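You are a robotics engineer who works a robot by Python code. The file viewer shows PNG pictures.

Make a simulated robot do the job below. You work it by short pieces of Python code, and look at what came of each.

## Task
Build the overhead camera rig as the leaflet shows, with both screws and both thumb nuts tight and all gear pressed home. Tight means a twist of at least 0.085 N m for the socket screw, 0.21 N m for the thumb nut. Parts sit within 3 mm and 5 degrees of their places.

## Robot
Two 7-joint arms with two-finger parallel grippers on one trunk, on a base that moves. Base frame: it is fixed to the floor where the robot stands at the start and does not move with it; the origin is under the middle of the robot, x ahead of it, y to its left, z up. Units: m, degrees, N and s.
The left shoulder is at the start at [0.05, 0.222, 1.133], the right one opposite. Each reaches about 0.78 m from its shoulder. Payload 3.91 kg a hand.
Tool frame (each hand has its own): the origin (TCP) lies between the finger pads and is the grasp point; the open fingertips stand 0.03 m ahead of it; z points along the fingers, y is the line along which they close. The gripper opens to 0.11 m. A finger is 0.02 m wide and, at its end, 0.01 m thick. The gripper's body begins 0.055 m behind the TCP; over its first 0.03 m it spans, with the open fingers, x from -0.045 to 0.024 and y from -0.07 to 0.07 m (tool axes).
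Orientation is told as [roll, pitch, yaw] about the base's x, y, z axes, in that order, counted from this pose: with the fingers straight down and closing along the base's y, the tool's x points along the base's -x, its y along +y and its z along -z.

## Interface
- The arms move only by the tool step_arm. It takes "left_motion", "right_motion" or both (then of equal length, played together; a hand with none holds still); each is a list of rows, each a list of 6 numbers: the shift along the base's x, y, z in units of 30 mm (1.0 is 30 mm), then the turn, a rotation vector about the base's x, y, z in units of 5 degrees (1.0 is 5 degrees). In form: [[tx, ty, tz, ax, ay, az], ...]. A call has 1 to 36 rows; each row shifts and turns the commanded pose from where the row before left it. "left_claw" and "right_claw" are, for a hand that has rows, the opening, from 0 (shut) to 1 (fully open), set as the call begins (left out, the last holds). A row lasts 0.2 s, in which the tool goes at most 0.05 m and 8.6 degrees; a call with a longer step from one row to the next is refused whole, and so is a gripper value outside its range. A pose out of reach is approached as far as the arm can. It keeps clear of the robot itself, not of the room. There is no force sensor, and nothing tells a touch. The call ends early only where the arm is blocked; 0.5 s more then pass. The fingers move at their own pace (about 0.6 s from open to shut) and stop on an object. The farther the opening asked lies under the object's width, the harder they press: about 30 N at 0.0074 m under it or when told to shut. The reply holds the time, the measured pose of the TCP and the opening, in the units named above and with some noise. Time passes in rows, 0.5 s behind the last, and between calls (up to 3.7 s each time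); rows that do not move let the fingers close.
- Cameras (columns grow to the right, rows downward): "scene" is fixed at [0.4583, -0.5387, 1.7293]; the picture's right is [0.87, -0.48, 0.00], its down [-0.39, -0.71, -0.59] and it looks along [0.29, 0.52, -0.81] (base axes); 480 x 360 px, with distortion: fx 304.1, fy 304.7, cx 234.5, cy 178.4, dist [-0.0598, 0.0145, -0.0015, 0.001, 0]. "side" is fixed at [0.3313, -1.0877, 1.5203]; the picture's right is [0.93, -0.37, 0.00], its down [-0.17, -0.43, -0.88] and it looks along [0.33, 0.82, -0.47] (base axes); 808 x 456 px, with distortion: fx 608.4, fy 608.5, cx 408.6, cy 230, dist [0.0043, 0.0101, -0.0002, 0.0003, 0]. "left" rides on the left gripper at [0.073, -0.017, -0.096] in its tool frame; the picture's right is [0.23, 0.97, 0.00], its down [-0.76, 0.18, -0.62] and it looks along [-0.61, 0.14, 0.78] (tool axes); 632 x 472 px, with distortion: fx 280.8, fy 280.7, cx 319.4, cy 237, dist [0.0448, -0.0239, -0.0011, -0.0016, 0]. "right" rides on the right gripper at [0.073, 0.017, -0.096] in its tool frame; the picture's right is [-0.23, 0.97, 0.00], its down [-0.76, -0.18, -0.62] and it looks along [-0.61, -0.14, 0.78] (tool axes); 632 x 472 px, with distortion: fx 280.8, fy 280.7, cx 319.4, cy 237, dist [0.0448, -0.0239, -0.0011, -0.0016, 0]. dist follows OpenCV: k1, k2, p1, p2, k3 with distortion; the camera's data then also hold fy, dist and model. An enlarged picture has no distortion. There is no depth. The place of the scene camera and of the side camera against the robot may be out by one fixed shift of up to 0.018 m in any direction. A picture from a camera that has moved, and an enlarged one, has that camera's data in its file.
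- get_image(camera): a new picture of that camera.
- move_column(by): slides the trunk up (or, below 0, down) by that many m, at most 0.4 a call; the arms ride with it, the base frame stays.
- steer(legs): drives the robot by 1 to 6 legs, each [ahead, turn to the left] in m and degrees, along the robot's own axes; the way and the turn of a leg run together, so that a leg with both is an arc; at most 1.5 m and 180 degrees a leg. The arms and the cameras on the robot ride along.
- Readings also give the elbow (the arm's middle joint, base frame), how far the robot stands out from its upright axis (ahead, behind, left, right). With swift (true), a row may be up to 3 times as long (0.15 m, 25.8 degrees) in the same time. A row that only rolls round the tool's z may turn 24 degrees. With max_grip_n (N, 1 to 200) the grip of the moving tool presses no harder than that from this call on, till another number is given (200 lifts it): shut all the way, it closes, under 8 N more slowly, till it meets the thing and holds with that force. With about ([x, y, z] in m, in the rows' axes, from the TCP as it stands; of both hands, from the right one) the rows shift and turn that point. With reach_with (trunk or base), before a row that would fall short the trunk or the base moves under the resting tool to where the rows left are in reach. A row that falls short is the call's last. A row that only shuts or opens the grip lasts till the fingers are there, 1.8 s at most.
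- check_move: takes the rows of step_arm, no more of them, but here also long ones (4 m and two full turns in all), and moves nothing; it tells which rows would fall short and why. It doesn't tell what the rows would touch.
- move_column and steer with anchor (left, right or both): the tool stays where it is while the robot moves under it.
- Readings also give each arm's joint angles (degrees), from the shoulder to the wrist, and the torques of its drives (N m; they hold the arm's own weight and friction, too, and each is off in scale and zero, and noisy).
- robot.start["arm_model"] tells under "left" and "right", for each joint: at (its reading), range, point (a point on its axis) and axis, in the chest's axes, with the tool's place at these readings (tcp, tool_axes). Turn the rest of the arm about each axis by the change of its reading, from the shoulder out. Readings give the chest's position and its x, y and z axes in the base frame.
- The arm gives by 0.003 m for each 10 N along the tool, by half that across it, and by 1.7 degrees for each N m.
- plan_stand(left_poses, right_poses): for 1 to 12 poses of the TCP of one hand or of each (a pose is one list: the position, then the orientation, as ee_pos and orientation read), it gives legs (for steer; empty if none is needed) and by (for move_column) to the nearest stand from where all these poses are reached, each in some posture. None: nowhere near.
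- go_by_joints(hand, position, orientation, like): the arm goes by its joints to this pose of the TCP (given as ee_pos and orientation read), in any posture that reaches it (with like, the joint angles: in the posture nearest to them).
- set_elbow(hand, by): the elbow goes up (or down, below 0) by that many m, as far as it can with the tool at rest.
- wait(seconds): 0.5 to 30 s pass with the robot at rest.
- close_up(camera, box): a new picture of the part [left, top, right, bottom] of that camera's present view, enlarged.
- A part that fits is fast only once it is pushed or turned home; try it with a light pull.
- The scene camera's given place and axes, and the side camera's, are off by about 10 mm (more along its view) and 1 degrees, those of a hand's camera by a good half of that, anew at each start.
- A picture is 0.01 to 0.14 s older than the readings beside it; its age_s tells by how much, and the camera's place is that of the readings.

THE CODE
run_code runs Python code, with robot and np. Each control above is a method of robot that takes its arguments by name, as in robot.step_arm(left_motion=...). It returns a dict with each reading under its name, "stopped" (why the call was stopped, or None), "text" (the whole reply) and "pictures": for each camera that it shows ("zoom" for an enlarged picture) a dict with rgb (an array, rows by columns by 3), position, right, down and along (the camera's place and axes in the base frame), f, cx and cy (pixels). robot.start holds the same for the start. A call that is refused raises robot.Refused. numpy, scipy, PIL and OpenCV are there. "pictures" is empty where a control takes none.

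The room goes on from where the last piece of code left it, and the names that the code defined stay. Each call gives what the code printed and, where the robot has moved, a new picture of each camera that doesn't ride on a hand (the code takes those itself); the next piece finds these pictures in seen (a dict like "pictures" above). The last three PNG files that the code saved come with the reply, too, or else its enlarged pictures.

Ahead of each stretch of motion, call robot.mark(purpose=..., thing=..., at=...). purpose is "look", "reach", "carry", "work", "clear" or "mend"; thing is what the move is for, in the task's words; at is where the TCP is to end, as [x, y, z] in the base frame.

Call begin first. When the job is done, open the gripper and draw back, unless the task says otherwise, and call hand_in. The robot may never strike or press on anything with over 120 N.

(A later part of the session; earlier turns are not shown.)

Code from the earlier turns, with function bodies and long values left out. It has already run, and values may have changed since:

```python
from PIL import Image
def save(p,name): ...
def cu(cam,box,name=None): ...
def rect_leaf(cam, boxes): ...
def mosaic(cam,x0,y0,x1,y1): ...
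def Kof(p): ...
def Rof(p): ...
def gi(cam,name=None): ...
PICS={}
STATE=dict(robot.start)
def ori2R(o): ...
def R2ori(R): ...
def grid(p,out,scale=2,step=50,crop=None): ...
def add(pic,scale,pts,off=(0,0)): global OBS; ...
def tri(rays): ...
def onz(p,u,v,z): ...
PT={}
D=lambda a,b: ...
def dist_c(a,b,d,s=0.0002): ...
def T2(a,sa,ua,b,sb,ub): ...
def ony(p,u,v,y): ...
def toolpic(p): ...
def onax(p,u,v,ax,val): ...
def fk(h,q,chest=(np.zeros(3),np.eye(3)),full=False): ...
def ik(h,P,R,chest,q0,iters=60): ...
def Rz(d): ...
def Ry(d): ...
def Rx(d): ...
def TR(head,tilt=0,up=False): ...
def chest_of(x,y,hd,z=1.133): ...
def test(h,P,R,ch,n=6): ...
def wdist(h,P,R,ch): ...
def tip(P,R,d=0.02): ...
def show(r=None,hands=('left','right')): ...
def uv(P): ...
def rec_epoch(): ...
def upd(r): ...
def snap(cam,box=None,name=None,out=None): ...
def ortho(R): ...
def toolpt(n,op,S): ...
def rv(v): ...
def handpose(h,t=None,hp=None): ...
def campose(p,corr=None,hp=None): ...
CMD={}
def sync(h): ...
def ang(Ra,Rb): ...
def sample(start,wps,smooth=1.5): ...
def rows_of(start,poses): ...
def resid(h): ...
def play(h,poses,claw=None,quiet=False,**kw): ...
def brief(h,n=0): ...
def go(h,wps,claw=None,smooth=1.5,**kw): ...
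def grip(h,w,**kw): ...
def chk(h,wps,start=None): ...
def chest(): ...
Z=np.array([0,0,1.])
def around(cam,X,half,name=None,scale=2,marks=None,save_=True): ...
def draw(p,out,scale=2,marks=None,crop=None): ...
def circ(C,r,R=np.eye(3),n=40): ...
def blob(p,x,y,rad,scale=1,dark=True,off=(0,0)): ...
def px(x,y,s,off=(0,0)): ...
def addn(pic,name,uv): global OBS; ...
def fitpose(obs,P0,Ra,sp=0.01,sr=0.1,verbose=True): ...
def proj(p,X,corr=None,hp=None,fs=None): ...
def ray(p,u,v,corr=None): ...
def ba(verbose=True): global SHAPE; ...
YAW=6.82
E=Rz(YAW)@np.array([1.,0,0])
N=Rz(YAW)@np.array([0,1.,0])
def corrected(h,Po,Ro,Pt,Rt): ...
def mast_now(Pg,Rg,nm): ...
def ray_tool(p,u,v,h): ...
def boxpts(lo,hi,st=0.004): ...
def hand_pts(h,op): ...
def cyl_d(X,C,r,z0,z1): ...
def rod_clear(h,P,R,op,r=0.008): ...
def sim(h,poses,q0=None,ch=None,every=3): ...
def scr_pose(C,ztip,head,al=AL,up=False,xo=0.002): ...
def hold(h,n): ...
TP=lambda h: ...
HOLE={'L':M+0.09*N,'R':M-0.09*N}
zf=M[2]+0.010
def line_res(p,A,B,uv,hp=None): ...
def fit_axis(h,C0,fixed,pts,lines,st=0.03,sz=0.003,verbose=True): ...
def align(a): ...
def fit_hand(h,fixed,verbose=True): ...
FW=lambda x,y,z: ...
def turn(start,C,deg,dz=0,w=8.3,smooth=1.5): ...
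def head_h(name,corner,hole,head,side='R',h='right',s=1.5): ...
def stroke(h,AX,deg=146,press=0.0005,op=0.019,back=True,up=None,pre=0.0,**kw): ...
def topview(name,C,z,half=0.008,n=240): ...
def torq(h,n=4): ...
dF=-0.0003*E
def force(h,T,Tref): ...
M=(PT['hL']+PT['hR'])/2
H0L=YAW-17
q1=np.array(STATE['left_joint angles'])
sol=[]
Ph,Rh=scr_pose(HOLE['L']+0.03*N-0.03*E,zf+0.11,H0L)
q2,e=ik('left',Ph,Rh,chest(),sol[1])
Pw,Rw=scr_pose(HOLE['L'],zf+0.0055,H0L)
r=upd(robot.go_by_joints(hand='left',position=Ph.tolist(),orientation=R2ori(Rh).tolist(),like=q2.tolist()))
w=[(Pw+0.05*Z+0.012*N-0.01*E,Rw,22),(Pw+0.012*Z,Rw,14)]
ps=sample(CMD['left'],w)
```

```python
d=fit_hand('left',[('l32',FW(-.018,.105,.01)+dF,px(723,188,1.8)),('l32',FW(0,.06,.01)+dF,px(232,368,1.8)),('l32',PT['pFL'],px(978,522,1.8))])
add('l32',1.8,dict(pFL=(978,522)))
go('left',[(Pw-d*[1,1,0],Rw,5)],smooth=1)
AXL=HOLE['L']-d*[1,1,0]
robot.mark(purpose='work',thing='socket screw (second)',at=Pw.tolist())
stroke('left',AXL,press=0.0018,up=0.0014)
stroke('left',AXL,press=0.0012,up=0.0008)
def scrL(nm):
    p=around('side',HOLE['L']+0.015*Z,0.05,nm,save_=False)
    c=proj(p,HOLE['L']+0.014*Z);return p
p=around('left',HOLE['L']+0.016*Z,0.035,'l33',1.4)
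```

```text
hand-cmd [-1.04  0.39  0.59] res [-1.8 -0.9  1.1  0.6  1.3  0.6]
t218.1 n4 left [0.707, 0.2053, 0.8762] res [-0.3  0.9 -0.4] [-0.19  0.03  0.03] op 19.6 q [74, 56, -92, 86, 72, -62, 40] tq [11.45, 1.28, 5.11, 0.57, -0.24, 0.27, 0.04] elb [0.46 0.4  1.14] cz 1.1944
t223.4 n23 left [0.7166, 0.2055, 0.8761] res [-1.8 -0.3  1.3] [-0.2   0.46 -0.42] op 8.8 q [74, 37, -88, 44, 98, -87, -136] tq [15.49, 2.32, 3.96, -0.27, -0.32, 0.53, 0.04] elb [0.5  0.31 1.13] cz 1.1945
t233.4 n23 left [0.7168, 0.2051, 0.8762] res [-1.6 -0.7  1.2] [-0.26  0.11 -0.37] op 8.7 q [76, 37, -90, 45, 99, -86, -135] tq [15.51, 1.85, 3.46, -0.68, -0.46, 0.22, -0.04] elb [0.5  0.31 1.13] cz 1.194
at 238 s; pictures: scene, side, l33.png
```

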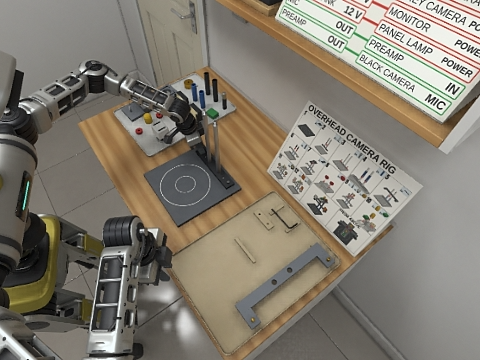

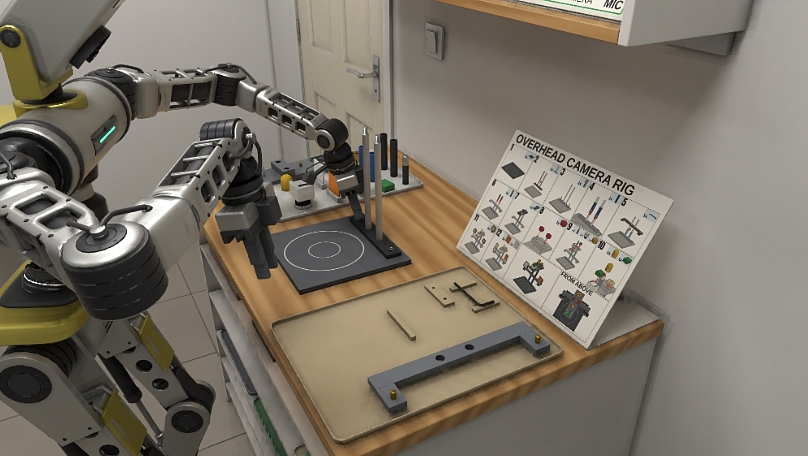

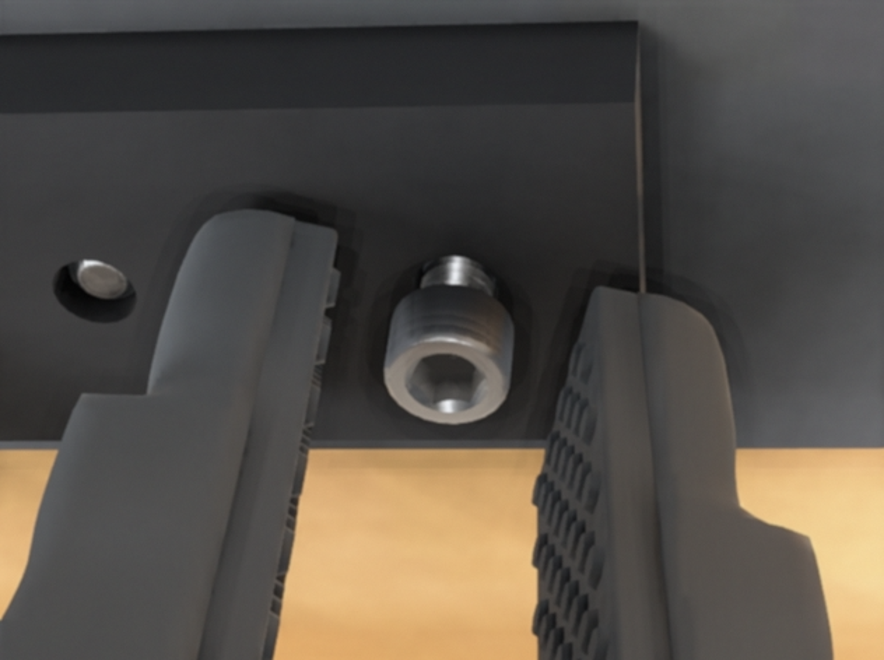

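```python
def hL(name,corner,pin,head,s): head_h(name,[(FW(-.018,.105,.01)+dF,corner),(FW(0,.06,.01)+dF,pin)],None,head,side='L',h='left',s=s)
STATE_t=STATE['t']
o,d_=ray(PICS['l32'],*px(553,453,1.8));print('before',(tri([(o,d_),(HOLE['L'],Z)])[2]-zf)*1000)
hL('l33',(635,101),(95,291),(445,382),1.4)
Pt,Rt=handpose('left');print('low corner',(Pt+Rt@np.array([0.0097,0,0.03]))[2]-zf)
```

```text
before 11.073438505926458
head top above foot 10.34 mm, lateral -0.01 hand-cmd [-0.54 -0.08  0.97]
low corner 0.003678365771901615
at 238 s; pictures: none, as the robot has not moved
```

```python
for i in range(10):
    st=CMD['left'];st2=(st[0]-0.0002*Z,st[1])
    play('left',[st,st,st2]+turn(st2,AXL,-146,-0.0003),claw=0.0,quiet=True)
    play('left',hold('left',1)+turn(CMD['left'],AXL,146,0.00027),claw=0.019,quiet=i not in(4,9))
p=around('left',HOLE['L']+0.016*Z,0.035,'l34',1.4)
```

```text
t287.7 n21 left [0.7077, 0.203, 0.8755] res [ 0.4 -1.4  0.9] [ 0.   -0.   -0.02] op 18.7 q [78, 56, -98, 86, 74, -61, 41] tq [11.36, 1.6, 5.36, 0.1, -0.05, 0.24, -0.04] elb [0.46 0.4  1.15] cz 1.1874
t338.5 n21 left [0.7065, 0.2035, 0.8746] res [-0.8 -0.9  1.1] [ 0.17 -0.13  0.03] op 18.5 q [83, 55, -104, 87, 76, -59, 42] tq [11.89, 0.68, 5.34, -0.2, -0.04, 0.09, -0.04] elb [0.46 0.4  1.16] cz 1.1842
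at 339 s; pictures: scene, side, l34.png
```

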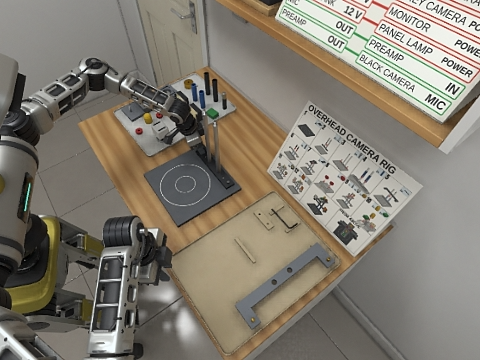

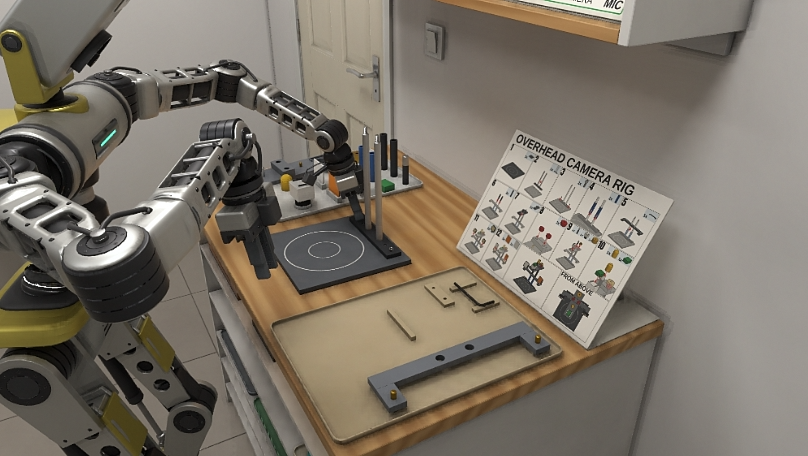

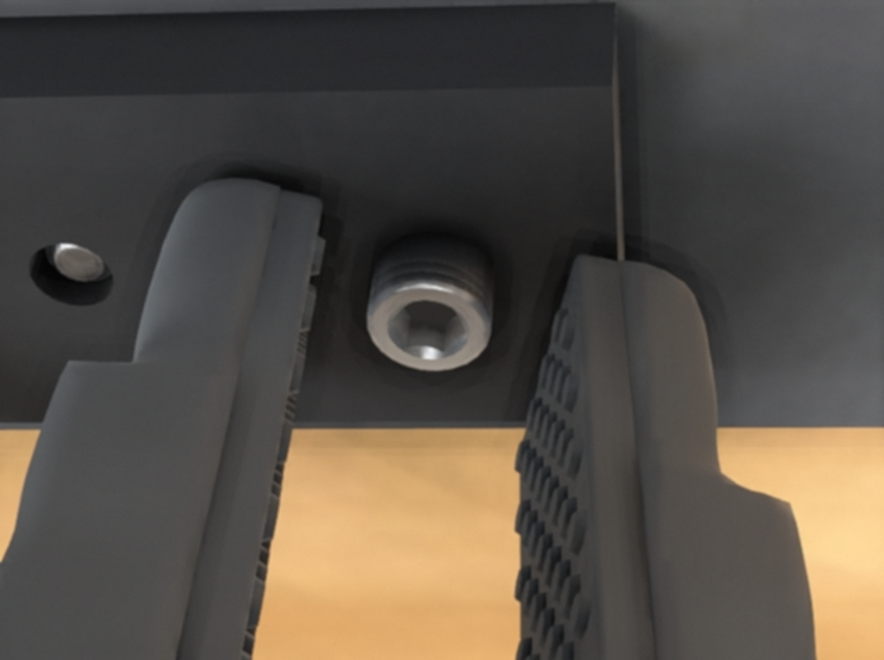

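```python
hL('l34',(612,85),(71,274),(428,328),1.4)
Pt,Rt=handpose('left');print('low corner',(Pt+Rt@np.array([0.0097,0,0.03]))[2]-zf)
p=around('left',HOLE['L']+0.016*Z,0.02,'l34z',save_=False)
st=CMD['left'];st2=(st[0]-0.0002*Z,st[1])
play('left',[st,st,st2]+turn(st2,AXL,-146,-0.0002),claw=0.0)
p=around('left',HOLE['L']+0.016*Z,0.02,'l35z',save_=False)
play('left',hold('left',1)+turn(CMD['left'],AXL,146,0.0002),claw=0.019)
p=around('left',HOLE['L']+0.016*Z,0.02,'l36z',save_=False)
p=around('left',HOLE['L']+0.016*Z,0.035,'l36',1.4)
Image.fromarray(np.hstack([topview(k,HOLE['L'],zf+0.006,n=300) for k in('l34z','l35z','l36z')])).save('a.png')
```

```text
head top above foot 6.19 mm, lateral -0.12 hand-cmd [-0.35  0.24  1.13]
low corner 0.0015300012803782792
t343.7 n23 left [0.7182, 0.2054, 0.8746] res [-0.2 -0.4  1.5] [0.05 0.13 0.55] op 7.8 q [78, 38, -94, 46, 102, -86, -134] tq [15.12, 0.75, 4.11, 0.14, 0.12, 0.44, -0.19] elb [0.5  0.32 1.13] cz 1.1851
t348.6 n21 left [0.707, 0.2038, 0.8741] res [-0.3 -0.6  0.8] [ 0.19 -0.03  0.23] op 18.8 q [84, 55, -106, 87, 77, -58, 42] tq [11.57, 0.7, 4.96, 0.09, -0.22, 0.27, 0.02] elb [0.46 0.4  1.16] cz 1.1832
at 349 s; pictures: scene, side, l36.png, a.png
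```

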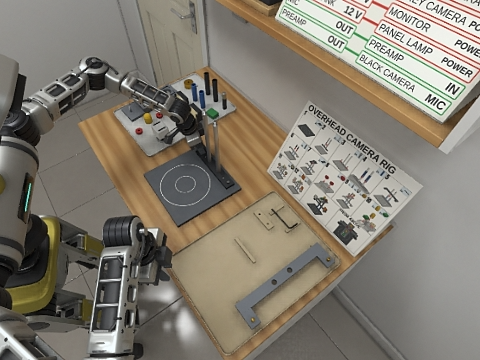

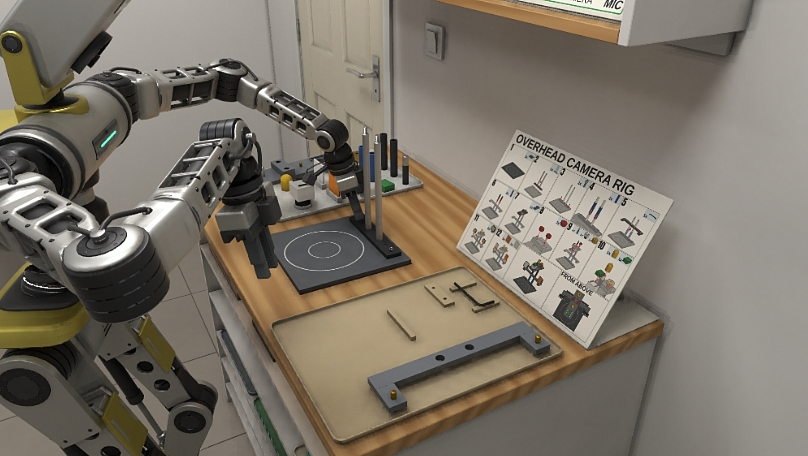

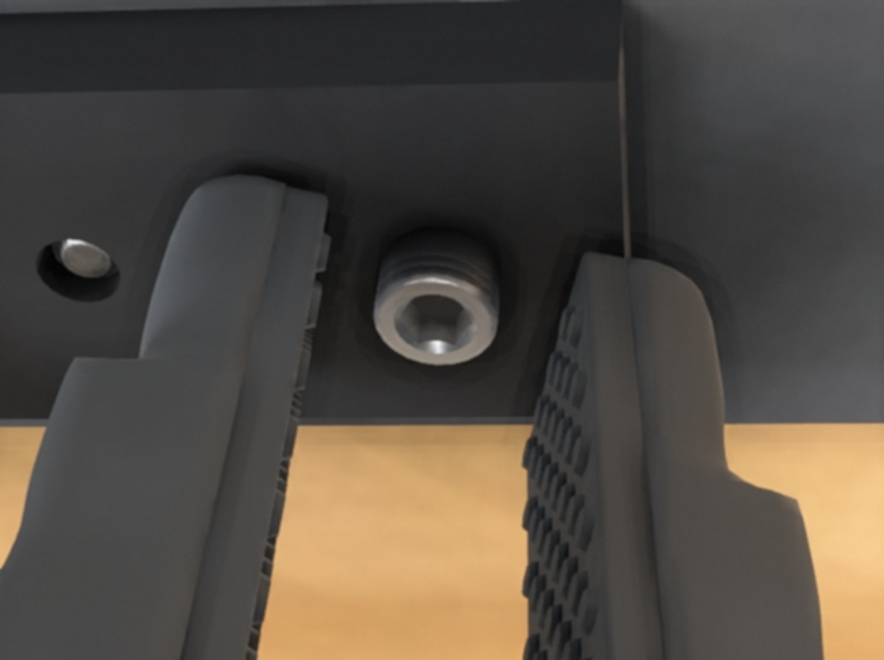

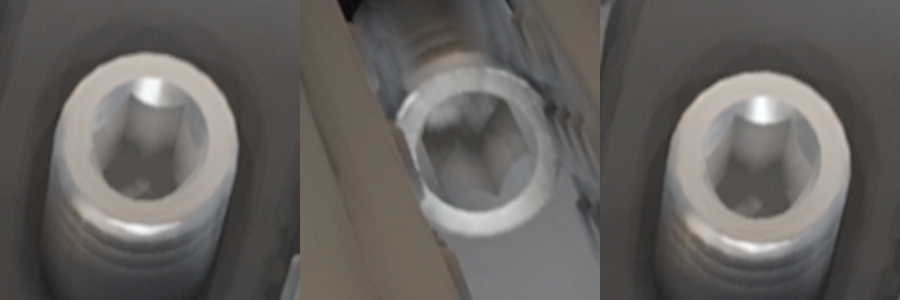

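```python
print({k:PT[k] for k in('key5','keyL','keyS','kb_NR','kb_FR','sb_FR')})
zk=0.8345
def kp(pic,x,y,s): return onz(PICS[pic],*px(x,y,s),zk)
for nm,(pic,x,y,s) in dict(tipL_r9=('r9',289.5,577,1.5),mid_r9=('r9',167,322,1.5),up_r9=('r9',66,95,1.5),tipL_sc=('sc_k',477,337,3),b_sc=('sc_k',752,641,3),s1_sc=('sc_k',850,657,3),tipS_sc=('sc_k',937,596,3),tipL_si=('si_k',685,259,2),b_si=('si_k',1020,561,2),s1_si=('si_k',1190,598,2),tipS_si=('si_k',1326,555,2),tipS_r=('r9b',327,70,2.2),s1_r=('r9b',400,45,2.2)).items():
    X=kp(pic,x,y,s);print(nm,X,Rz(-YAW)@(X-M)*1000)
draw(PICS['si_k'],'a.png',5,None,crop=(590,250,700,310));draw(PICS['si_k'],'b.png',5,None,crop=(320,110,430,170));draw(PICS['r9'],'c.png',4,None,crop=(130,330,250,410))
```

```text
{'key5': array([ 0.8206, -0.1834,  0.8366]), 'keyL': array([ 0.8135, -0.1376,  0.8358]), 'keyS': array([ 0.8589, -0.2245,  0.8351]), 'kb_NR': array([ 0.8118, -0.2342,  0.8312]), 'kb_FR': array([ 0.8709, -0.2259,  0.831 ]), 'sb_FR': array([ 0.7881, -0.1926,  0.8313])}
tipL_r9 [ 0.8144 -0.1362  0.8345] [  61.2787 -259.7051    2.9307]
mid_r9 [ 0.8209 -0.1829  0.8345] [  62.2107 -306.8945    2.9307]
up_r9 [ 0.8242 -0.2133  0.8345] [  61.8049 -337.4385    2.9307]
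tipL_sc [ 0.8143 -0.137   0.8345] [  61.0855 -260.5156    2.9307]
b_sc [ 0.824  -0.2153  0.8345] [  61.438  -339.4328    2.9307]
s1_sc [ 0.8379 -0.2266  0.8345] [  73.9087 -352.3183    2.9307]
tipS_sc [ 0.8592 -0.2241  0.8345] [  95.2788 -352.3108    2.9307]
tipL_si [ 0.8143 -0.1358  0.8345] [  61.2154 -259.3177    2.9307]
b_si [ 0.8238 -0.2114  0.8345] [  61.6931 -335.5108    2.9307]
s1_si [ 0.8395 -0.2258  0.8345] [  75.5902 -351.7404    2.9307]
tipS_si [ 0.8593 -0.2238  0.8345] [  95.4691 -352.0816    2.9307]
tipS_r [ 0.8595 -0.2245  0.8345] [  95.5296 -352.7324    2.9307]
s1_r [ 0.838  -0.2274  0.8345] [  73.9112 -353.0683    2.9307]
at 349 s; pictures: a.png, b.png, c.png
```

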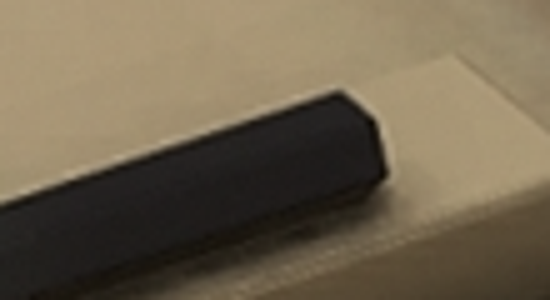

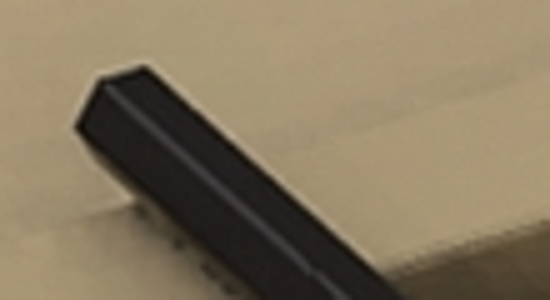

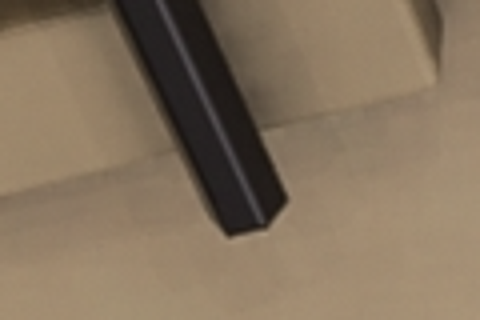

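```python
def key_R(lhead,tilt):
    "hand holding the key: long leg toward lhead, short leg down when tilt=60; camera on the bend's side"
    l=Rz(lhead)@np.array([1.,0,0]);f=Rz(lhead+90)@np.array([1.,0,0]);z=np.sin(np.radians(tilt))*f-np.cos(np.radians(tilt))*Z;x=-l
    return np.c_[x,np.cross(z,x),z]
KG=0.052;KD=0.0255
zk=0.834;Kc=FW(0.0615,-0.3523,0);Kc[2]=zk
zt=0.5*E-0.866*Z;zt/=np.linalg.norm(zt);Rk=np.c_[-N,np.cross(zt,-N),zt];Pk=Kc+KG*N-KD*zt
def key_pose(side,lhead,dz=0.0,tilt=60):
    R=key_R(lhead,tilt);l=-R[:,0];return HOLE[side]+(0.010+0.003+0.034+dz)*Z+KG*l-KD*R[:,2],R
print('short leg in tool',Rk.T@E,key_R(0,60).T@(-Z))
c0=chest()[0]
for hd in(-45,-52):
    ch=(c0,Rz(hd));print('heading',hd)
    Q=Rz(hd+15.3);Pr=FW(-0.12,0.09,0.15);Rr=TR(YAW+40,15)
    q0=sim('left',sample(CMD['left'],[(CMD['left'][0]+0.03*Z+0.01*N,CMD['left'][1]),(Pr,Rr)]),every=99)
    st=(c0+Q@(Pr-c0),Q@Rr)
    w=[(Pk+0.05*Z-0.03*E,Rk),(Pk,Rk),(Pk+0.06*Z-0.03*E,Rk),(FW(-0.02,-0.22,0.12),TR(YAW+10,35)),key_pose('R',YAW-73,0.02),key_pose('R',YAW-73),key_pose('R',YAW-123),key_pose('R',YAW-123,0.03),
       (FW(-0.11,0.0,0.10),key_R(YAW-140,60)),key_pose('L',YAW-156,0.02),key_pose('L',YAW-156),key_pose('L',YAW-206)]
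    prev=st
    for k,x in enumerate(w):
        e_=0
        for P_,R_ in sample(prev,[x]): q0,e=ik('left',P_,R_,ch,q0);e_=max(e_,e)
        print(k,np.round(q0),'err %.1f'%(e_*1000),np.round(fk('left',q0,ch,True)[2][3],2),'rod %.0f'%(1000*min(rod_clear('left',*p,0.005) for p in sample(prev,[x]))));prev=x
```

```text
short leg in tool [-0.    -0.866  0.5  ] [ 0.    -0.866  0.5  ]
heading -45
0 [  85.   56. -106.   88.   78.  -59.   42.] err 0.0 elb [0.46 0.4  1.16] wr [0.66 0.22 1.07]
10 [  97.   60. -102.  116.   77.  -90.  118.] err 0.0 elb [0.45 0.42 1.2 ] wr [0.56 0.15 1.17]
0 [ 62.  32. -59.  66.  33. -87. 169.] err 0.0 [0.58 0.08 1.07] rod 143
1 [ 60.  28. -60.  51.  32. -75. 165.] err 0.0 [0.57 0.06 1.06] rod 215
2 [ 62.  32. -59.  67.  33. -88. 169.] err 0.0 [0.58 0.08 1.07] rod 215
3 [ 69.  49. -75.  94.  42. -99. 103.] err 0.0 [0.6  0.15 1.11] rod 137
4 [  76.   52. -106.  101.   27. -102.   38.] err 0.0 [0.6  0.16 1.13] rod 91
5 [  74.   50. -107.   98.   26. -101.   40.] err 0.0 [0.6  0.16 1.12] rod 91
6 [  77.   78. -122.  123.  -12.  -61.   25.] err 0.0 [0.56 0.29 1.16] rod 61
7 [  81.   82. -120.  127.   -7.  -61.   19.] err 0.0 [0.56 0.31 1.16] rod 61
8 [  78.  120. -126.  137.  -38.  -23.   19.] err 0.0 [0.4  0.42 1.2 ] rod 57
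9 [ 109.  139. -128.  109.  -50.   35.   12.] err 0.0 [0.32 0.43 1.1 ] rod 38
10 [ 112.  139. -132.  107.  -50.   35.    9.] err 0.0 [0.32 0.42 1.09] rod 39
11 [ 141.  119. -144.   61.  -51.   98.  -23.] err 0.0 [0.45 0.38 1.07] rod 40
heading -52
0 [  85.   56. -106.   88.   78.  -59.   42.] err 0.0 elb [0.46 0.4  1.16] wr [0.66 0.22 1.07]
10 [  97.   60. -102.  116.   77.  -90.  118.] err 0.0 elb [0.45 0.42 1.2 ] wr [0.56 0.15 1.17]
0 [ 52.  41. -48.  75.  30. -91. 169.] err 0.0 [0.59 0.08 1.05] rod 187
1 [ 51.  38. -49.  63.  28. -80. 166.] err 0.0 [0.58 0.07 1.04] rod 215
2 [ 53.  41. -47.  76.  30. -92. 169.] err 0.0 [0.59 0.08 1.05] rod 215
3 [  58.   59.  -63.  101.   40. -102.  103.] err 0.0 [0.61 0.15 1.1 ] rod 137
4 [  63.   63.  -92.  107.   21. -105.   36.] err 0.0 [0.61 0.17 1.11] rod 91
5 [  61.   62.  -93.  104.   20. -104.   37.] err 0.0 [0.61 0.16 1.11] rod 91
6 [  57.   89. -104.  126.  -16.  -61.   27.] err 0.0 [0.57 0.29 1.17] rod 61
7 [  59.   93. -102.  130.  -11.  -60.   22.] err 0.0 [0.56 0.3  1.18] rod 61
8 [  56.  124. -120.  137.  -63.  -34.   49.] err 0.0 [0.45 0.38 1.26] rod 57
9 [  46.  121. -118.  108. -125.  -44.  108.] err 0.0 [0.46 0.36 1.27] rod 38
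10 [  49.  118. -122.  105. -123.  -45.  105.] err 0.0 [0.47 0.36 1.26] rod 39
11 [  27.   98. -105.   60. -161.  -89.  117.] err 0.0 [0.55 0.31 1.2 ] rod 40
at 349 s; pictures: none, as the robot has not moved
```

```python
CMD['left']=(CMD['left'][0]+np.array([-0.4,-0.2,1.0])/1000,CMD['left'][1])
P,R=CMD['left'];Pr=FW(-0.13,0.08,0.14);Rr=TR(YAW+45,15)
w=[(P+0.012*Z+0.003*N,R,10),(P+0.04*Z+0.012*N-0.04*E,R,25),(Pr,Rr,35)]
ps=sample(CMD['left'],w);print([round(rod_clear('left',*p,0.019)*1000) for p in ps])
c0=chest()[0]*[1,1,0]
print('ride',[round(rod_clear('left',c0+Rz(a)@(Pr-c0),Rz(a)@Rr,0.019)*1000) for a in range(0,-33,-4)])
robot.mark(purpose='reach',thing='hex key',at=Pk.tolist())
play('left',ps)
r=upd(robot.steer(legs=[[0,-31.7]]));print(r['stopped'],r.get('cut short'));show();sync('left');sync('right')
w=[(Pk+0.06*Z-0.035*E,Rk),(Pk,Rk)]
chk('left',w);q=sim('left',sample(CMD['left'],w),every=4)
```

```text
[6, 11, 28, 39, 45, 50, 55, 58, 62, 67, 72, 77, 79]
ride [79, 76, 73, 75, 81, 100, 119, 145, 175]
t351.5 n13 left [0.5846, 0.1784, 0.9744] res [ 0.5 -0.   2.8] [0.06 0.08 0.01] op 18.8 q [91, 58, -98, 117, 75, -92, 126] tq [10.31, -0.68, 5.07, 0.17, -0.19, -0.14, -0.05] elb [0.45 0.41 1.19] cz 1.1917
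None None
t 353.7 stopped None base [0.1189, 0.0167, -46.9] chest [0.116, 0.0198, 1.1917]
left [0.5984, -0.0923, 0.9721] [0.0, -15.1, 19.8] open 0.0188 q [90.7, 58.0, -98.0, 116.4, 74.9, -92.1, 125.9] tq [10.22, 0.09, 5.01, 0.25, -0.2, -0.1, -0.02] elb [0.6075, 0.1713, 1.1903]
right [0.2437, -0.3636, 1.0397] [0.3, -10.0, -63.3] open 0.0206 q [88.7, 49.7, -80.6, 128.0, 84.3, -97.5, 93.5] tq [10.69, 0.0, 4.54, -0.44, -0.17, -0.06, -0.05] elb [-0.0243, -0.4677, 1.1895]
every row is in reach
0 [ 90.  58. -98. 115.  74. -91. 127.] err 0.0 elb [0.61 0.17 1.19] wr [ 0.56 -0.11  1.15]
4 [ 87.  54. -97. 103.  67. -85. 147.] err 0.0 elb [0.61 0.15 1.18] wr [ 0.6  -0.13  1.13]
8 [ 83.  47. -96.  87.  60. -80. 167.] err 0.0 elb [0.61 0.12 1.16] wr [ 0.64 -0.16  1.1 ]
12 [ 59.  33. -59.  63.  33. -83. 169.] err 0.0 elb [0.58 0.07 1.07] wr [ 0.69 -0.19  1.05]
14 [ 59.  30. -60.  53.  32. -75. 166.] err 0.0 elb [0.57 0.06 1.06] wr [ 0.71 -0.19  1.02]
at 354 s; pictures: scene, side
```

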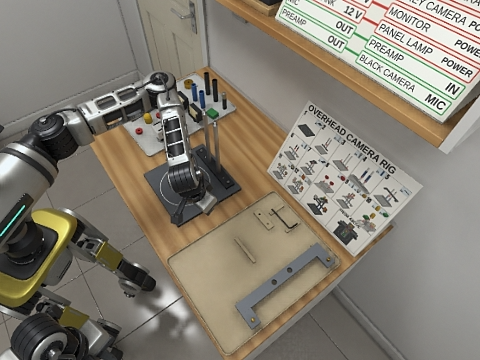

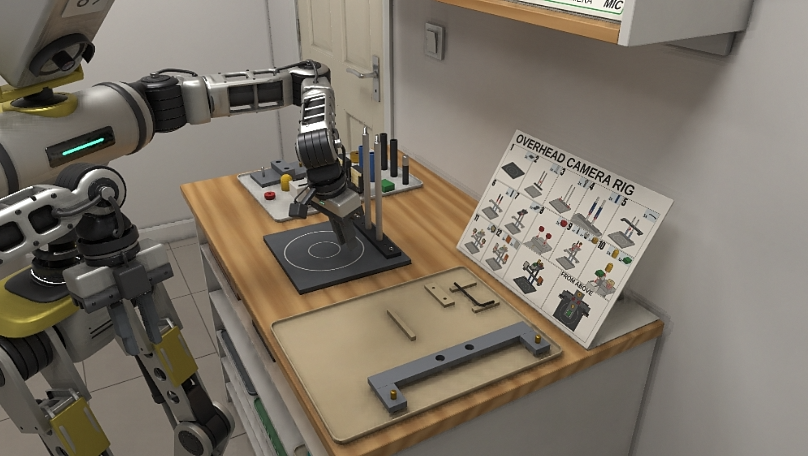

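```python
KD=0.026;Pk=Kc+KG*N-KD*zt
w=[(Pk-0.07*zt+0.02*Z,Rk,30,6),(Pk-0.012*zt,Rk,16)]
go('left',w,claw=0.0095)
p=around('left',Kc+0.03*N,0.07,'l37',1.8,[np.array([Kc+0.0925*N,Kc,Kc+0.034*E]),PT['key5'],PT['kb_NR'],PT['kb_FR'],PT['sb_FR']])
around('side',Kc+KG*N+0.01*Z,0.05,'si37',1.5,TP('left')[4:])
```

```text
t358.0 n20 left [0.8002, -0.1786, 0.8655] res [-0.4  0.1 -1.4] [-0.05  0.4  -0.12] op 9.8 q [59, 32, -61, 57, 34, -77, 168] tq [13.99, 1.83, 3.64, 1.98, -0.59, 0.19, -0.01] elb [0.57 0.07 1.06] cz 1.1931
at 358 s; pictures: scene, side, l37.png, si37.png
```

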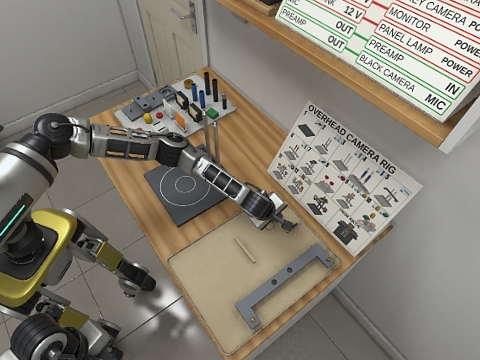

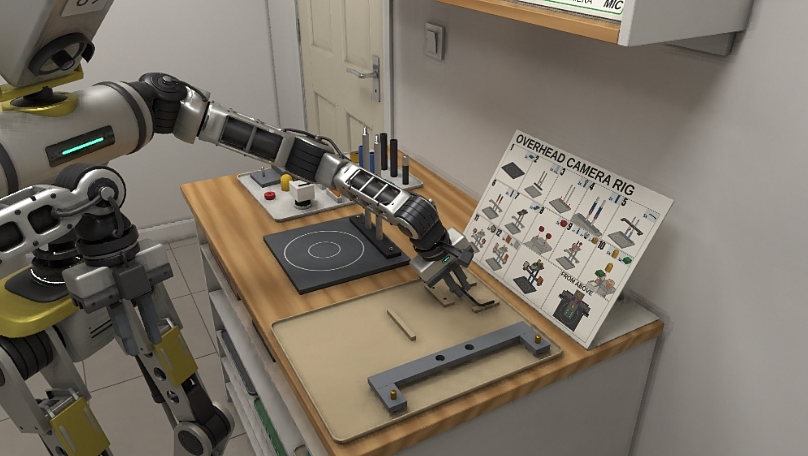

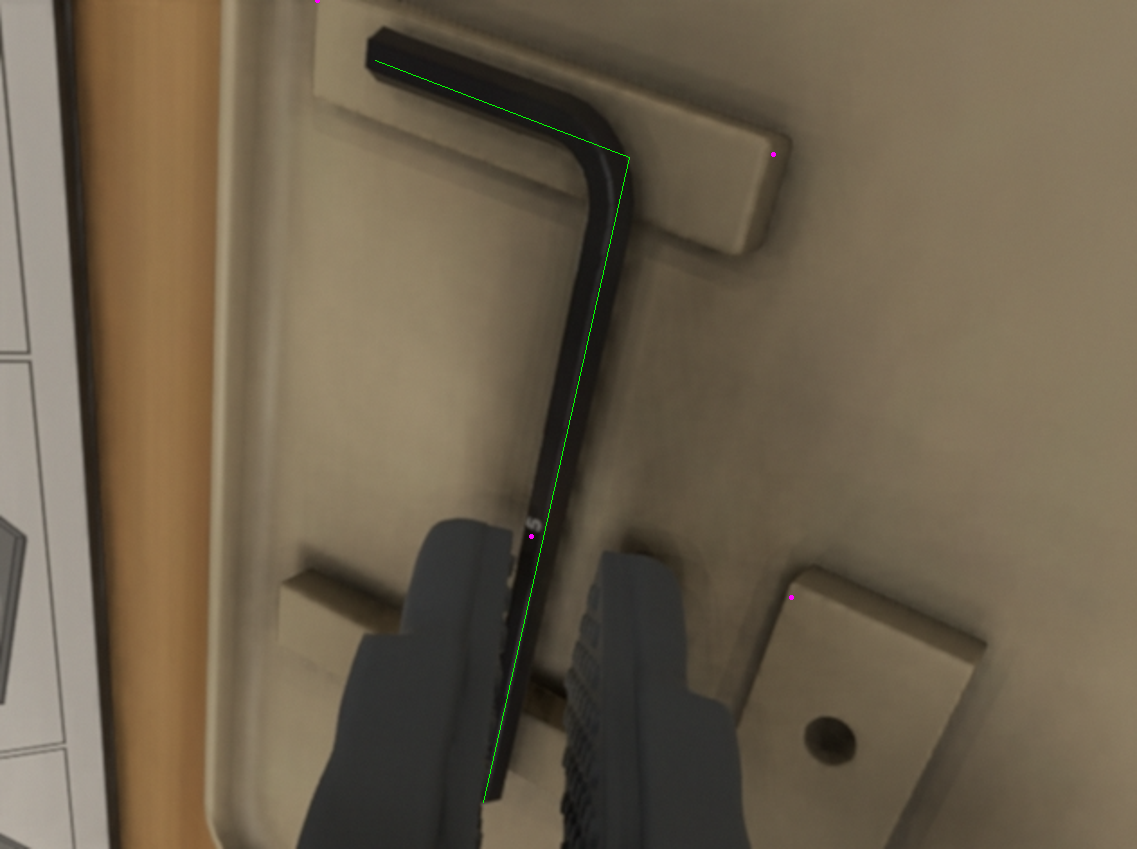

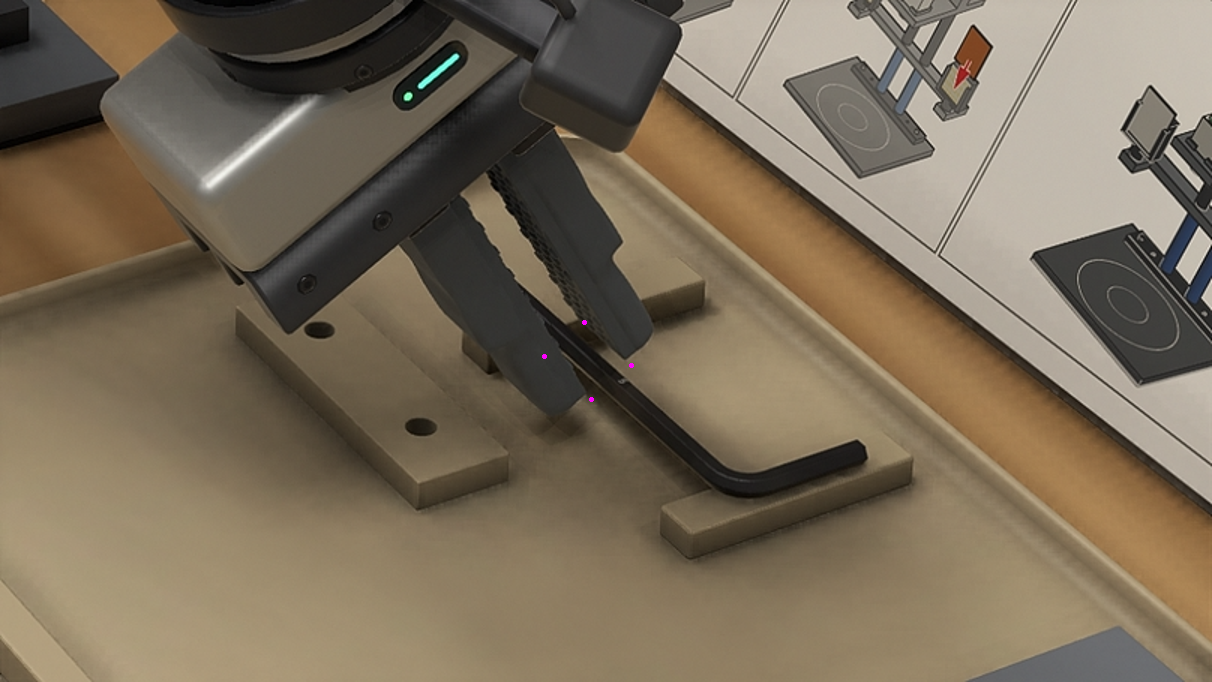

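```python
add('l37',1.8,dict(key5=(533,524),kb_NR=(774,147),sb_FR=(792,587),sb_NR=(975,666),kb_NL=(740,254)))
add('l37',1.8,{'left:A+':(511,531),'left:B+':(603,551)})
add('si37',1.5,{'left:s4':(308,284),'left:s3':(382,221),'left:A+':(627,359),'left:B+':(585,394)})
add('si37',1.5,dict(sb_FR=(508,454),sb_NR=(418,484),kb_NR=(692,531),kb_FR=(912,456)))
ba()
Pt,Rt=handpose('left');print('hand-cmd',(Pt-CMD['left'][0])*1000,'key in tool',Rt.T@(Kc+KG*N-Pt)*1000,PT['key5'])
```

```text
scene [  0.  -11.3   0.5] [-0.72 -0.49 -0.17] f% [ 0.32 -0.11] sd [1.2 1.4 2.8] [0.29 0.34]
side [  5.  -10.3   0.7] [-0.5  -0.33 -0.31] f% [-0.15  0.14] sd [0.9 0.9 2.6] [0.21 0.35]
left [ 7.   0.7 -3.1] [ 0.02  0.45 -0.11] f% [-0.18 -0.28] sd [0.1 0.3 0.4] [0.18 0.19]
right [3.6 2.  6.1] [ 0.09 -0.27 -0.17] f% [-0.34  0.04] sd [0.1 0.3 0.4] [0.13 0.13]
shape [ 23.5  46.1  25.3 -64.3   9.7   1.   29.6] hL [0.7121 0.2036 0.8314] sd [0.36 0.33 0.5 ] cost 322
l1 1.24 (left:A- 3.1); r3 0.79 (right:B- 1.9); r9b 0.98 (keyL 1.8); si37 1.15 (kb_NR 2.6); si_h2 1.31 (left:B+ 2.6); si_hands 1.48 (left:B+ 4.1)
hp {('left', 216.8): [0.33, 0.78, 0.53, 0.01, -0.01, 0.0], ('left', 358.0): [-0.55, 0.4, 1.06, -0.03, 0.01, -0.0]}
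hand-cmd [-0.9175  0.4907 -0.3462] key in tool [ 0.5354 -1.1853 38.1199] [ 0.8209 -0.1836  0.8363]
at 358 s; pictures: none, as the robot has not moved
```

```python
M=(PT['hL']+PT['hR'])/2;HOLE={'L':M+0.09*N,'R':M-0.09*N};RODS={'L':M+0.03*N,'R':M-0.03*N};zf=M[2]+0.01
Pg=CMD['left'][0]-0.0012*Rk[:,1]+0.0121*Rk[:,2];Pk_cmd=Pg.copy()
go('left',[(Pg-0.008*zt,Rk,5),(Pg,Rk,4)],smooth=1)
grip('left',0.0)
p=around('left',Kc+0.03*N,0.07,'l38',1.2,[np.array([Kc+0.0925*N,Kc,Kc+0.034*E])])
box38=None
robot.mark(purpose='carry',thing='hex key',at=key_pose('R',YAW-73)[0].tolist())
go('left',[(Pg+0.012*Z-0.003*E,Rk,6),(Pg+0.045*Z-0.025*E,Rk,18)])
Pt,Rt=handpose('left');Kn=Pt+Rt@Rk.T@(Kc-Pk)
p=around('left',Kn+0.03*N,0.07,'l39',1.2,[np.array([Kn+0.0925*N,Kn,Kn+0.034*E])])
```

```text
t359.0 n4 left [0.8061, -0.1771, 0.8576] res [-1.5  0.8  0.6] [-0.04  0.3  -0.12] op 9.8 q [59, 31, -61, 53, 33, -75, 166] tq [14.44, 2.32, 3.47, 1.75, -0.54, 0.17, -0.03] elb [0.57 0.06 1.07] cz 1.1932
t359.6 n1 left [0.8062, -0.1771, 0.8577] res [-1.4  0.8  0.7] [-0.13  0.29 -0.12] op 4.0 q [59, 31, -61, 53, 33, -75, 166] tq [12.65, 2.14, 3.09, 2.17, -0.28, 0.13, -0.01] elb [0.58 0.06 1.07] cz 1.1931
t361.3 n6 left [0.7822, -0.1808, 0.9018] res [-0.6  0.  -0.2] [-0.05  0.4  -0.12] op 4.0 q [60, 34, -59, 66, 34, -84, 169] tq [14.61, 1.79, 4.09, 1.95, -0.58, 0.01, -0.02] elb [0.58 0.07 1.07] cz 1.1931
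at 361 s; pictures: scene, side, l38.png, l39.png
```

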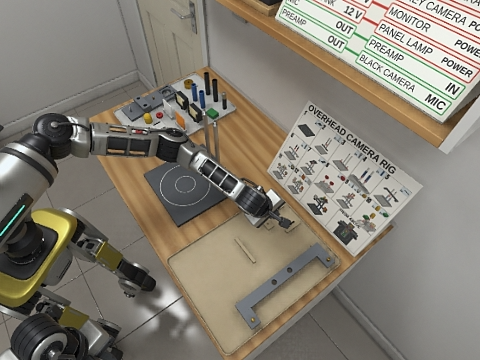

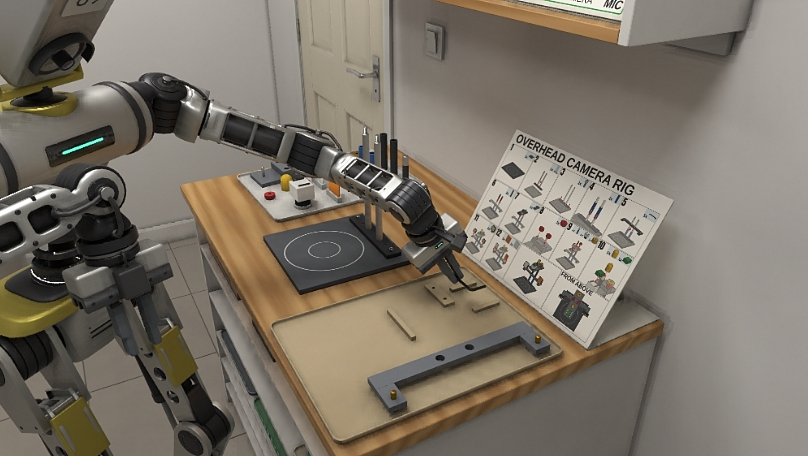

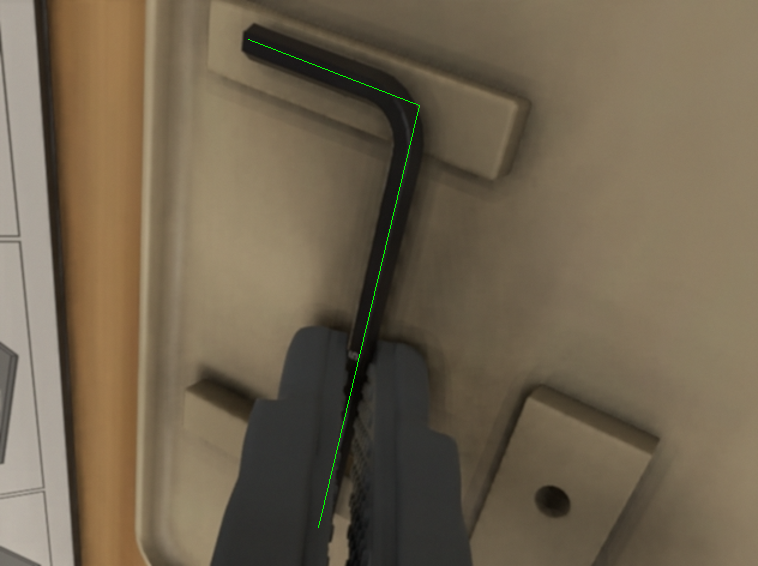

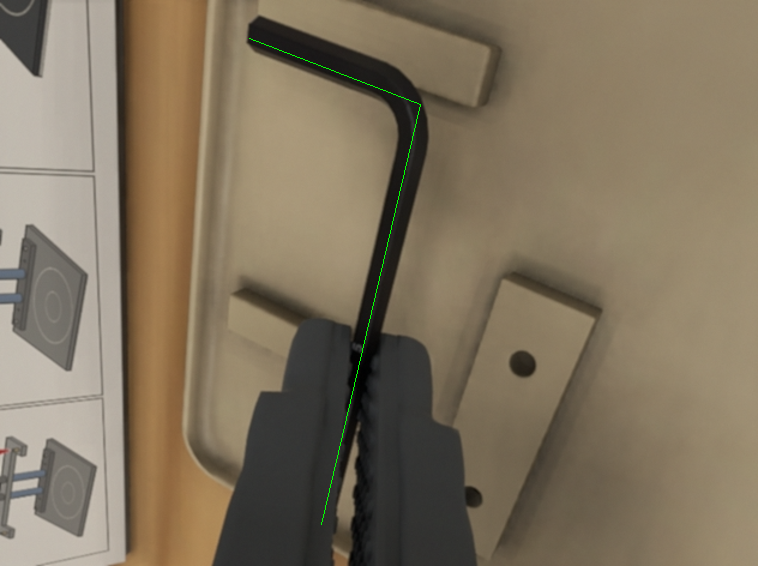

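```python
Pa,Ra=key_pose('R',YAW-73,0.008)
w=[(FW(-0.02,-0.22,0.115),TR(YAW+10,35),35,8),(Pa+0.025*Z-0.01*N,Ra,30,8),(Pa,Ra,10)]
chk('left',w);go('left',w)
def keyline(h='left'):
    Pt,Rt=handpose(h);T=lambda X:Pt+Rt@Rk.T@(X-Pk);return np.array([T(Kc+0.0925*N),T(Kc),T(Kc+0.034*E)])
p=around('left',HOLE['R']+0.025*Z,0.04,'l40',1.8,[keyline(),circ(HOLE['R']+0.016*Z,0.005)])
p=around('side',HOLE['R']+0.03*Z,0.05,'si40',save_=False)
c=proj(p,HOLE['R']+0.03*Z);draw(p,'si40.png',4,[HOLE['R']+0.016*Z],crop=(int(c[0])-120,int(c[1])-90,int(c[0])+140,int(c[1])+90))
```

```text
every row is in reach
t366.7 n26 left [0.7355, -0.0309, 0.8991] res [ 1.6  0.9 -0.3] [-0.01 -0.22  0.08] op 4.0 q [73, 53, -106, 100, 25, -101, 40] tq [10.6, 1.98, 4.27, 0.87, -0.75, -0.51, 0.01] elb [0.6  0.16 1.13] cz 1.1893
at 367 s; pictures: scene, side, l40.png, si40.png
```

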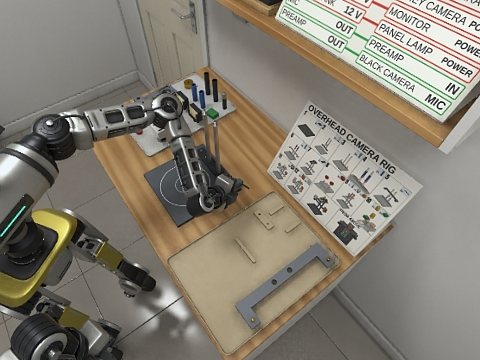

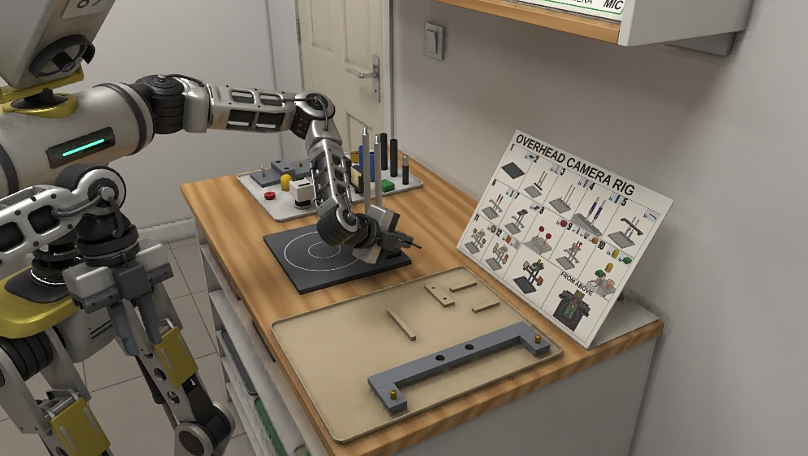

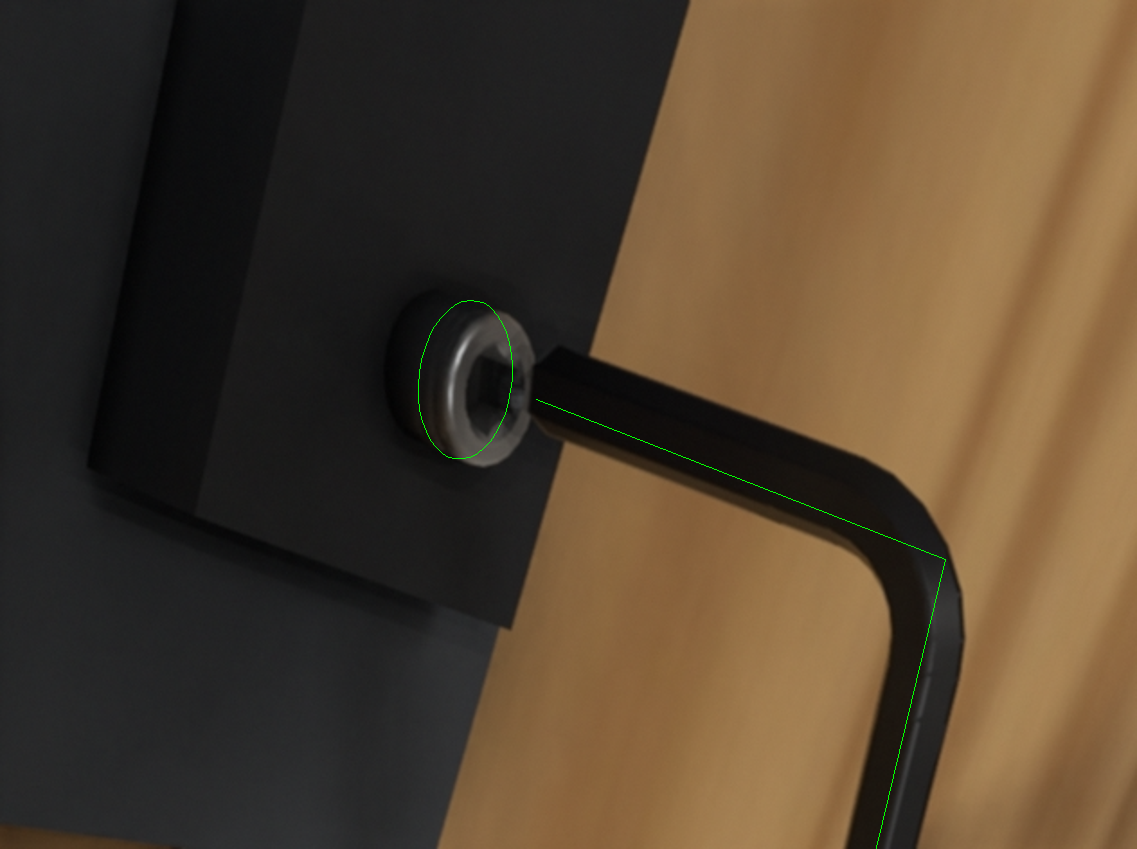

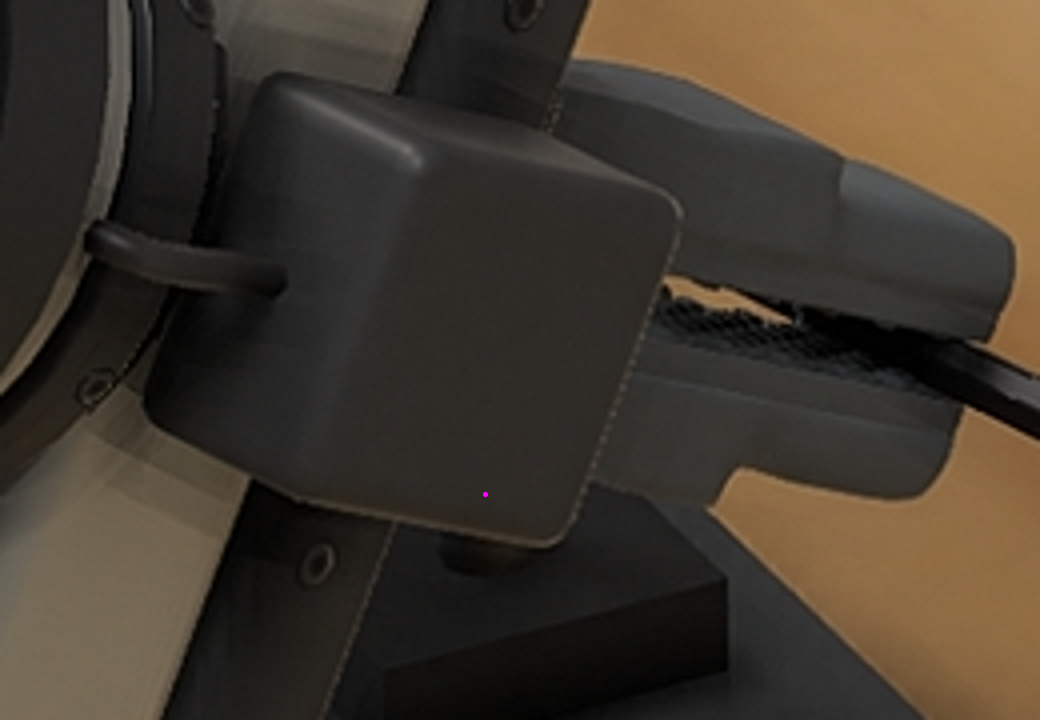

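```python
p=around('scene',HOLE['R']+0.03*Z-0.03*N,0.08,'sc40',2.6,[keyline(),HOLE['R']+0.016*Z])
p=around('side',keyline()[0],0.05,'si40b',save_=False);c=proj(p,keyline()[0]+0.02*N)
draw(p,'si40b.png',4,[keyline()[0]],crop=(int(c[0])-120,int(c[1])-90,int(c[0])+100,int(c[1])+90));print(c)
p=around('left',HOLE['R']+0.019*Z,0.015,'l40z',save_=False)
im=(255*(p['rgb']/255.)**0.5).astype(np.uint8);Image.fromarray(im).resize((1264,944),Image.BICUBIC).save('l40z.png')
```

```text
[377.5795 204.9457]
at 367 s; pictures: sc40.png, si40b.png, l40z.png
```

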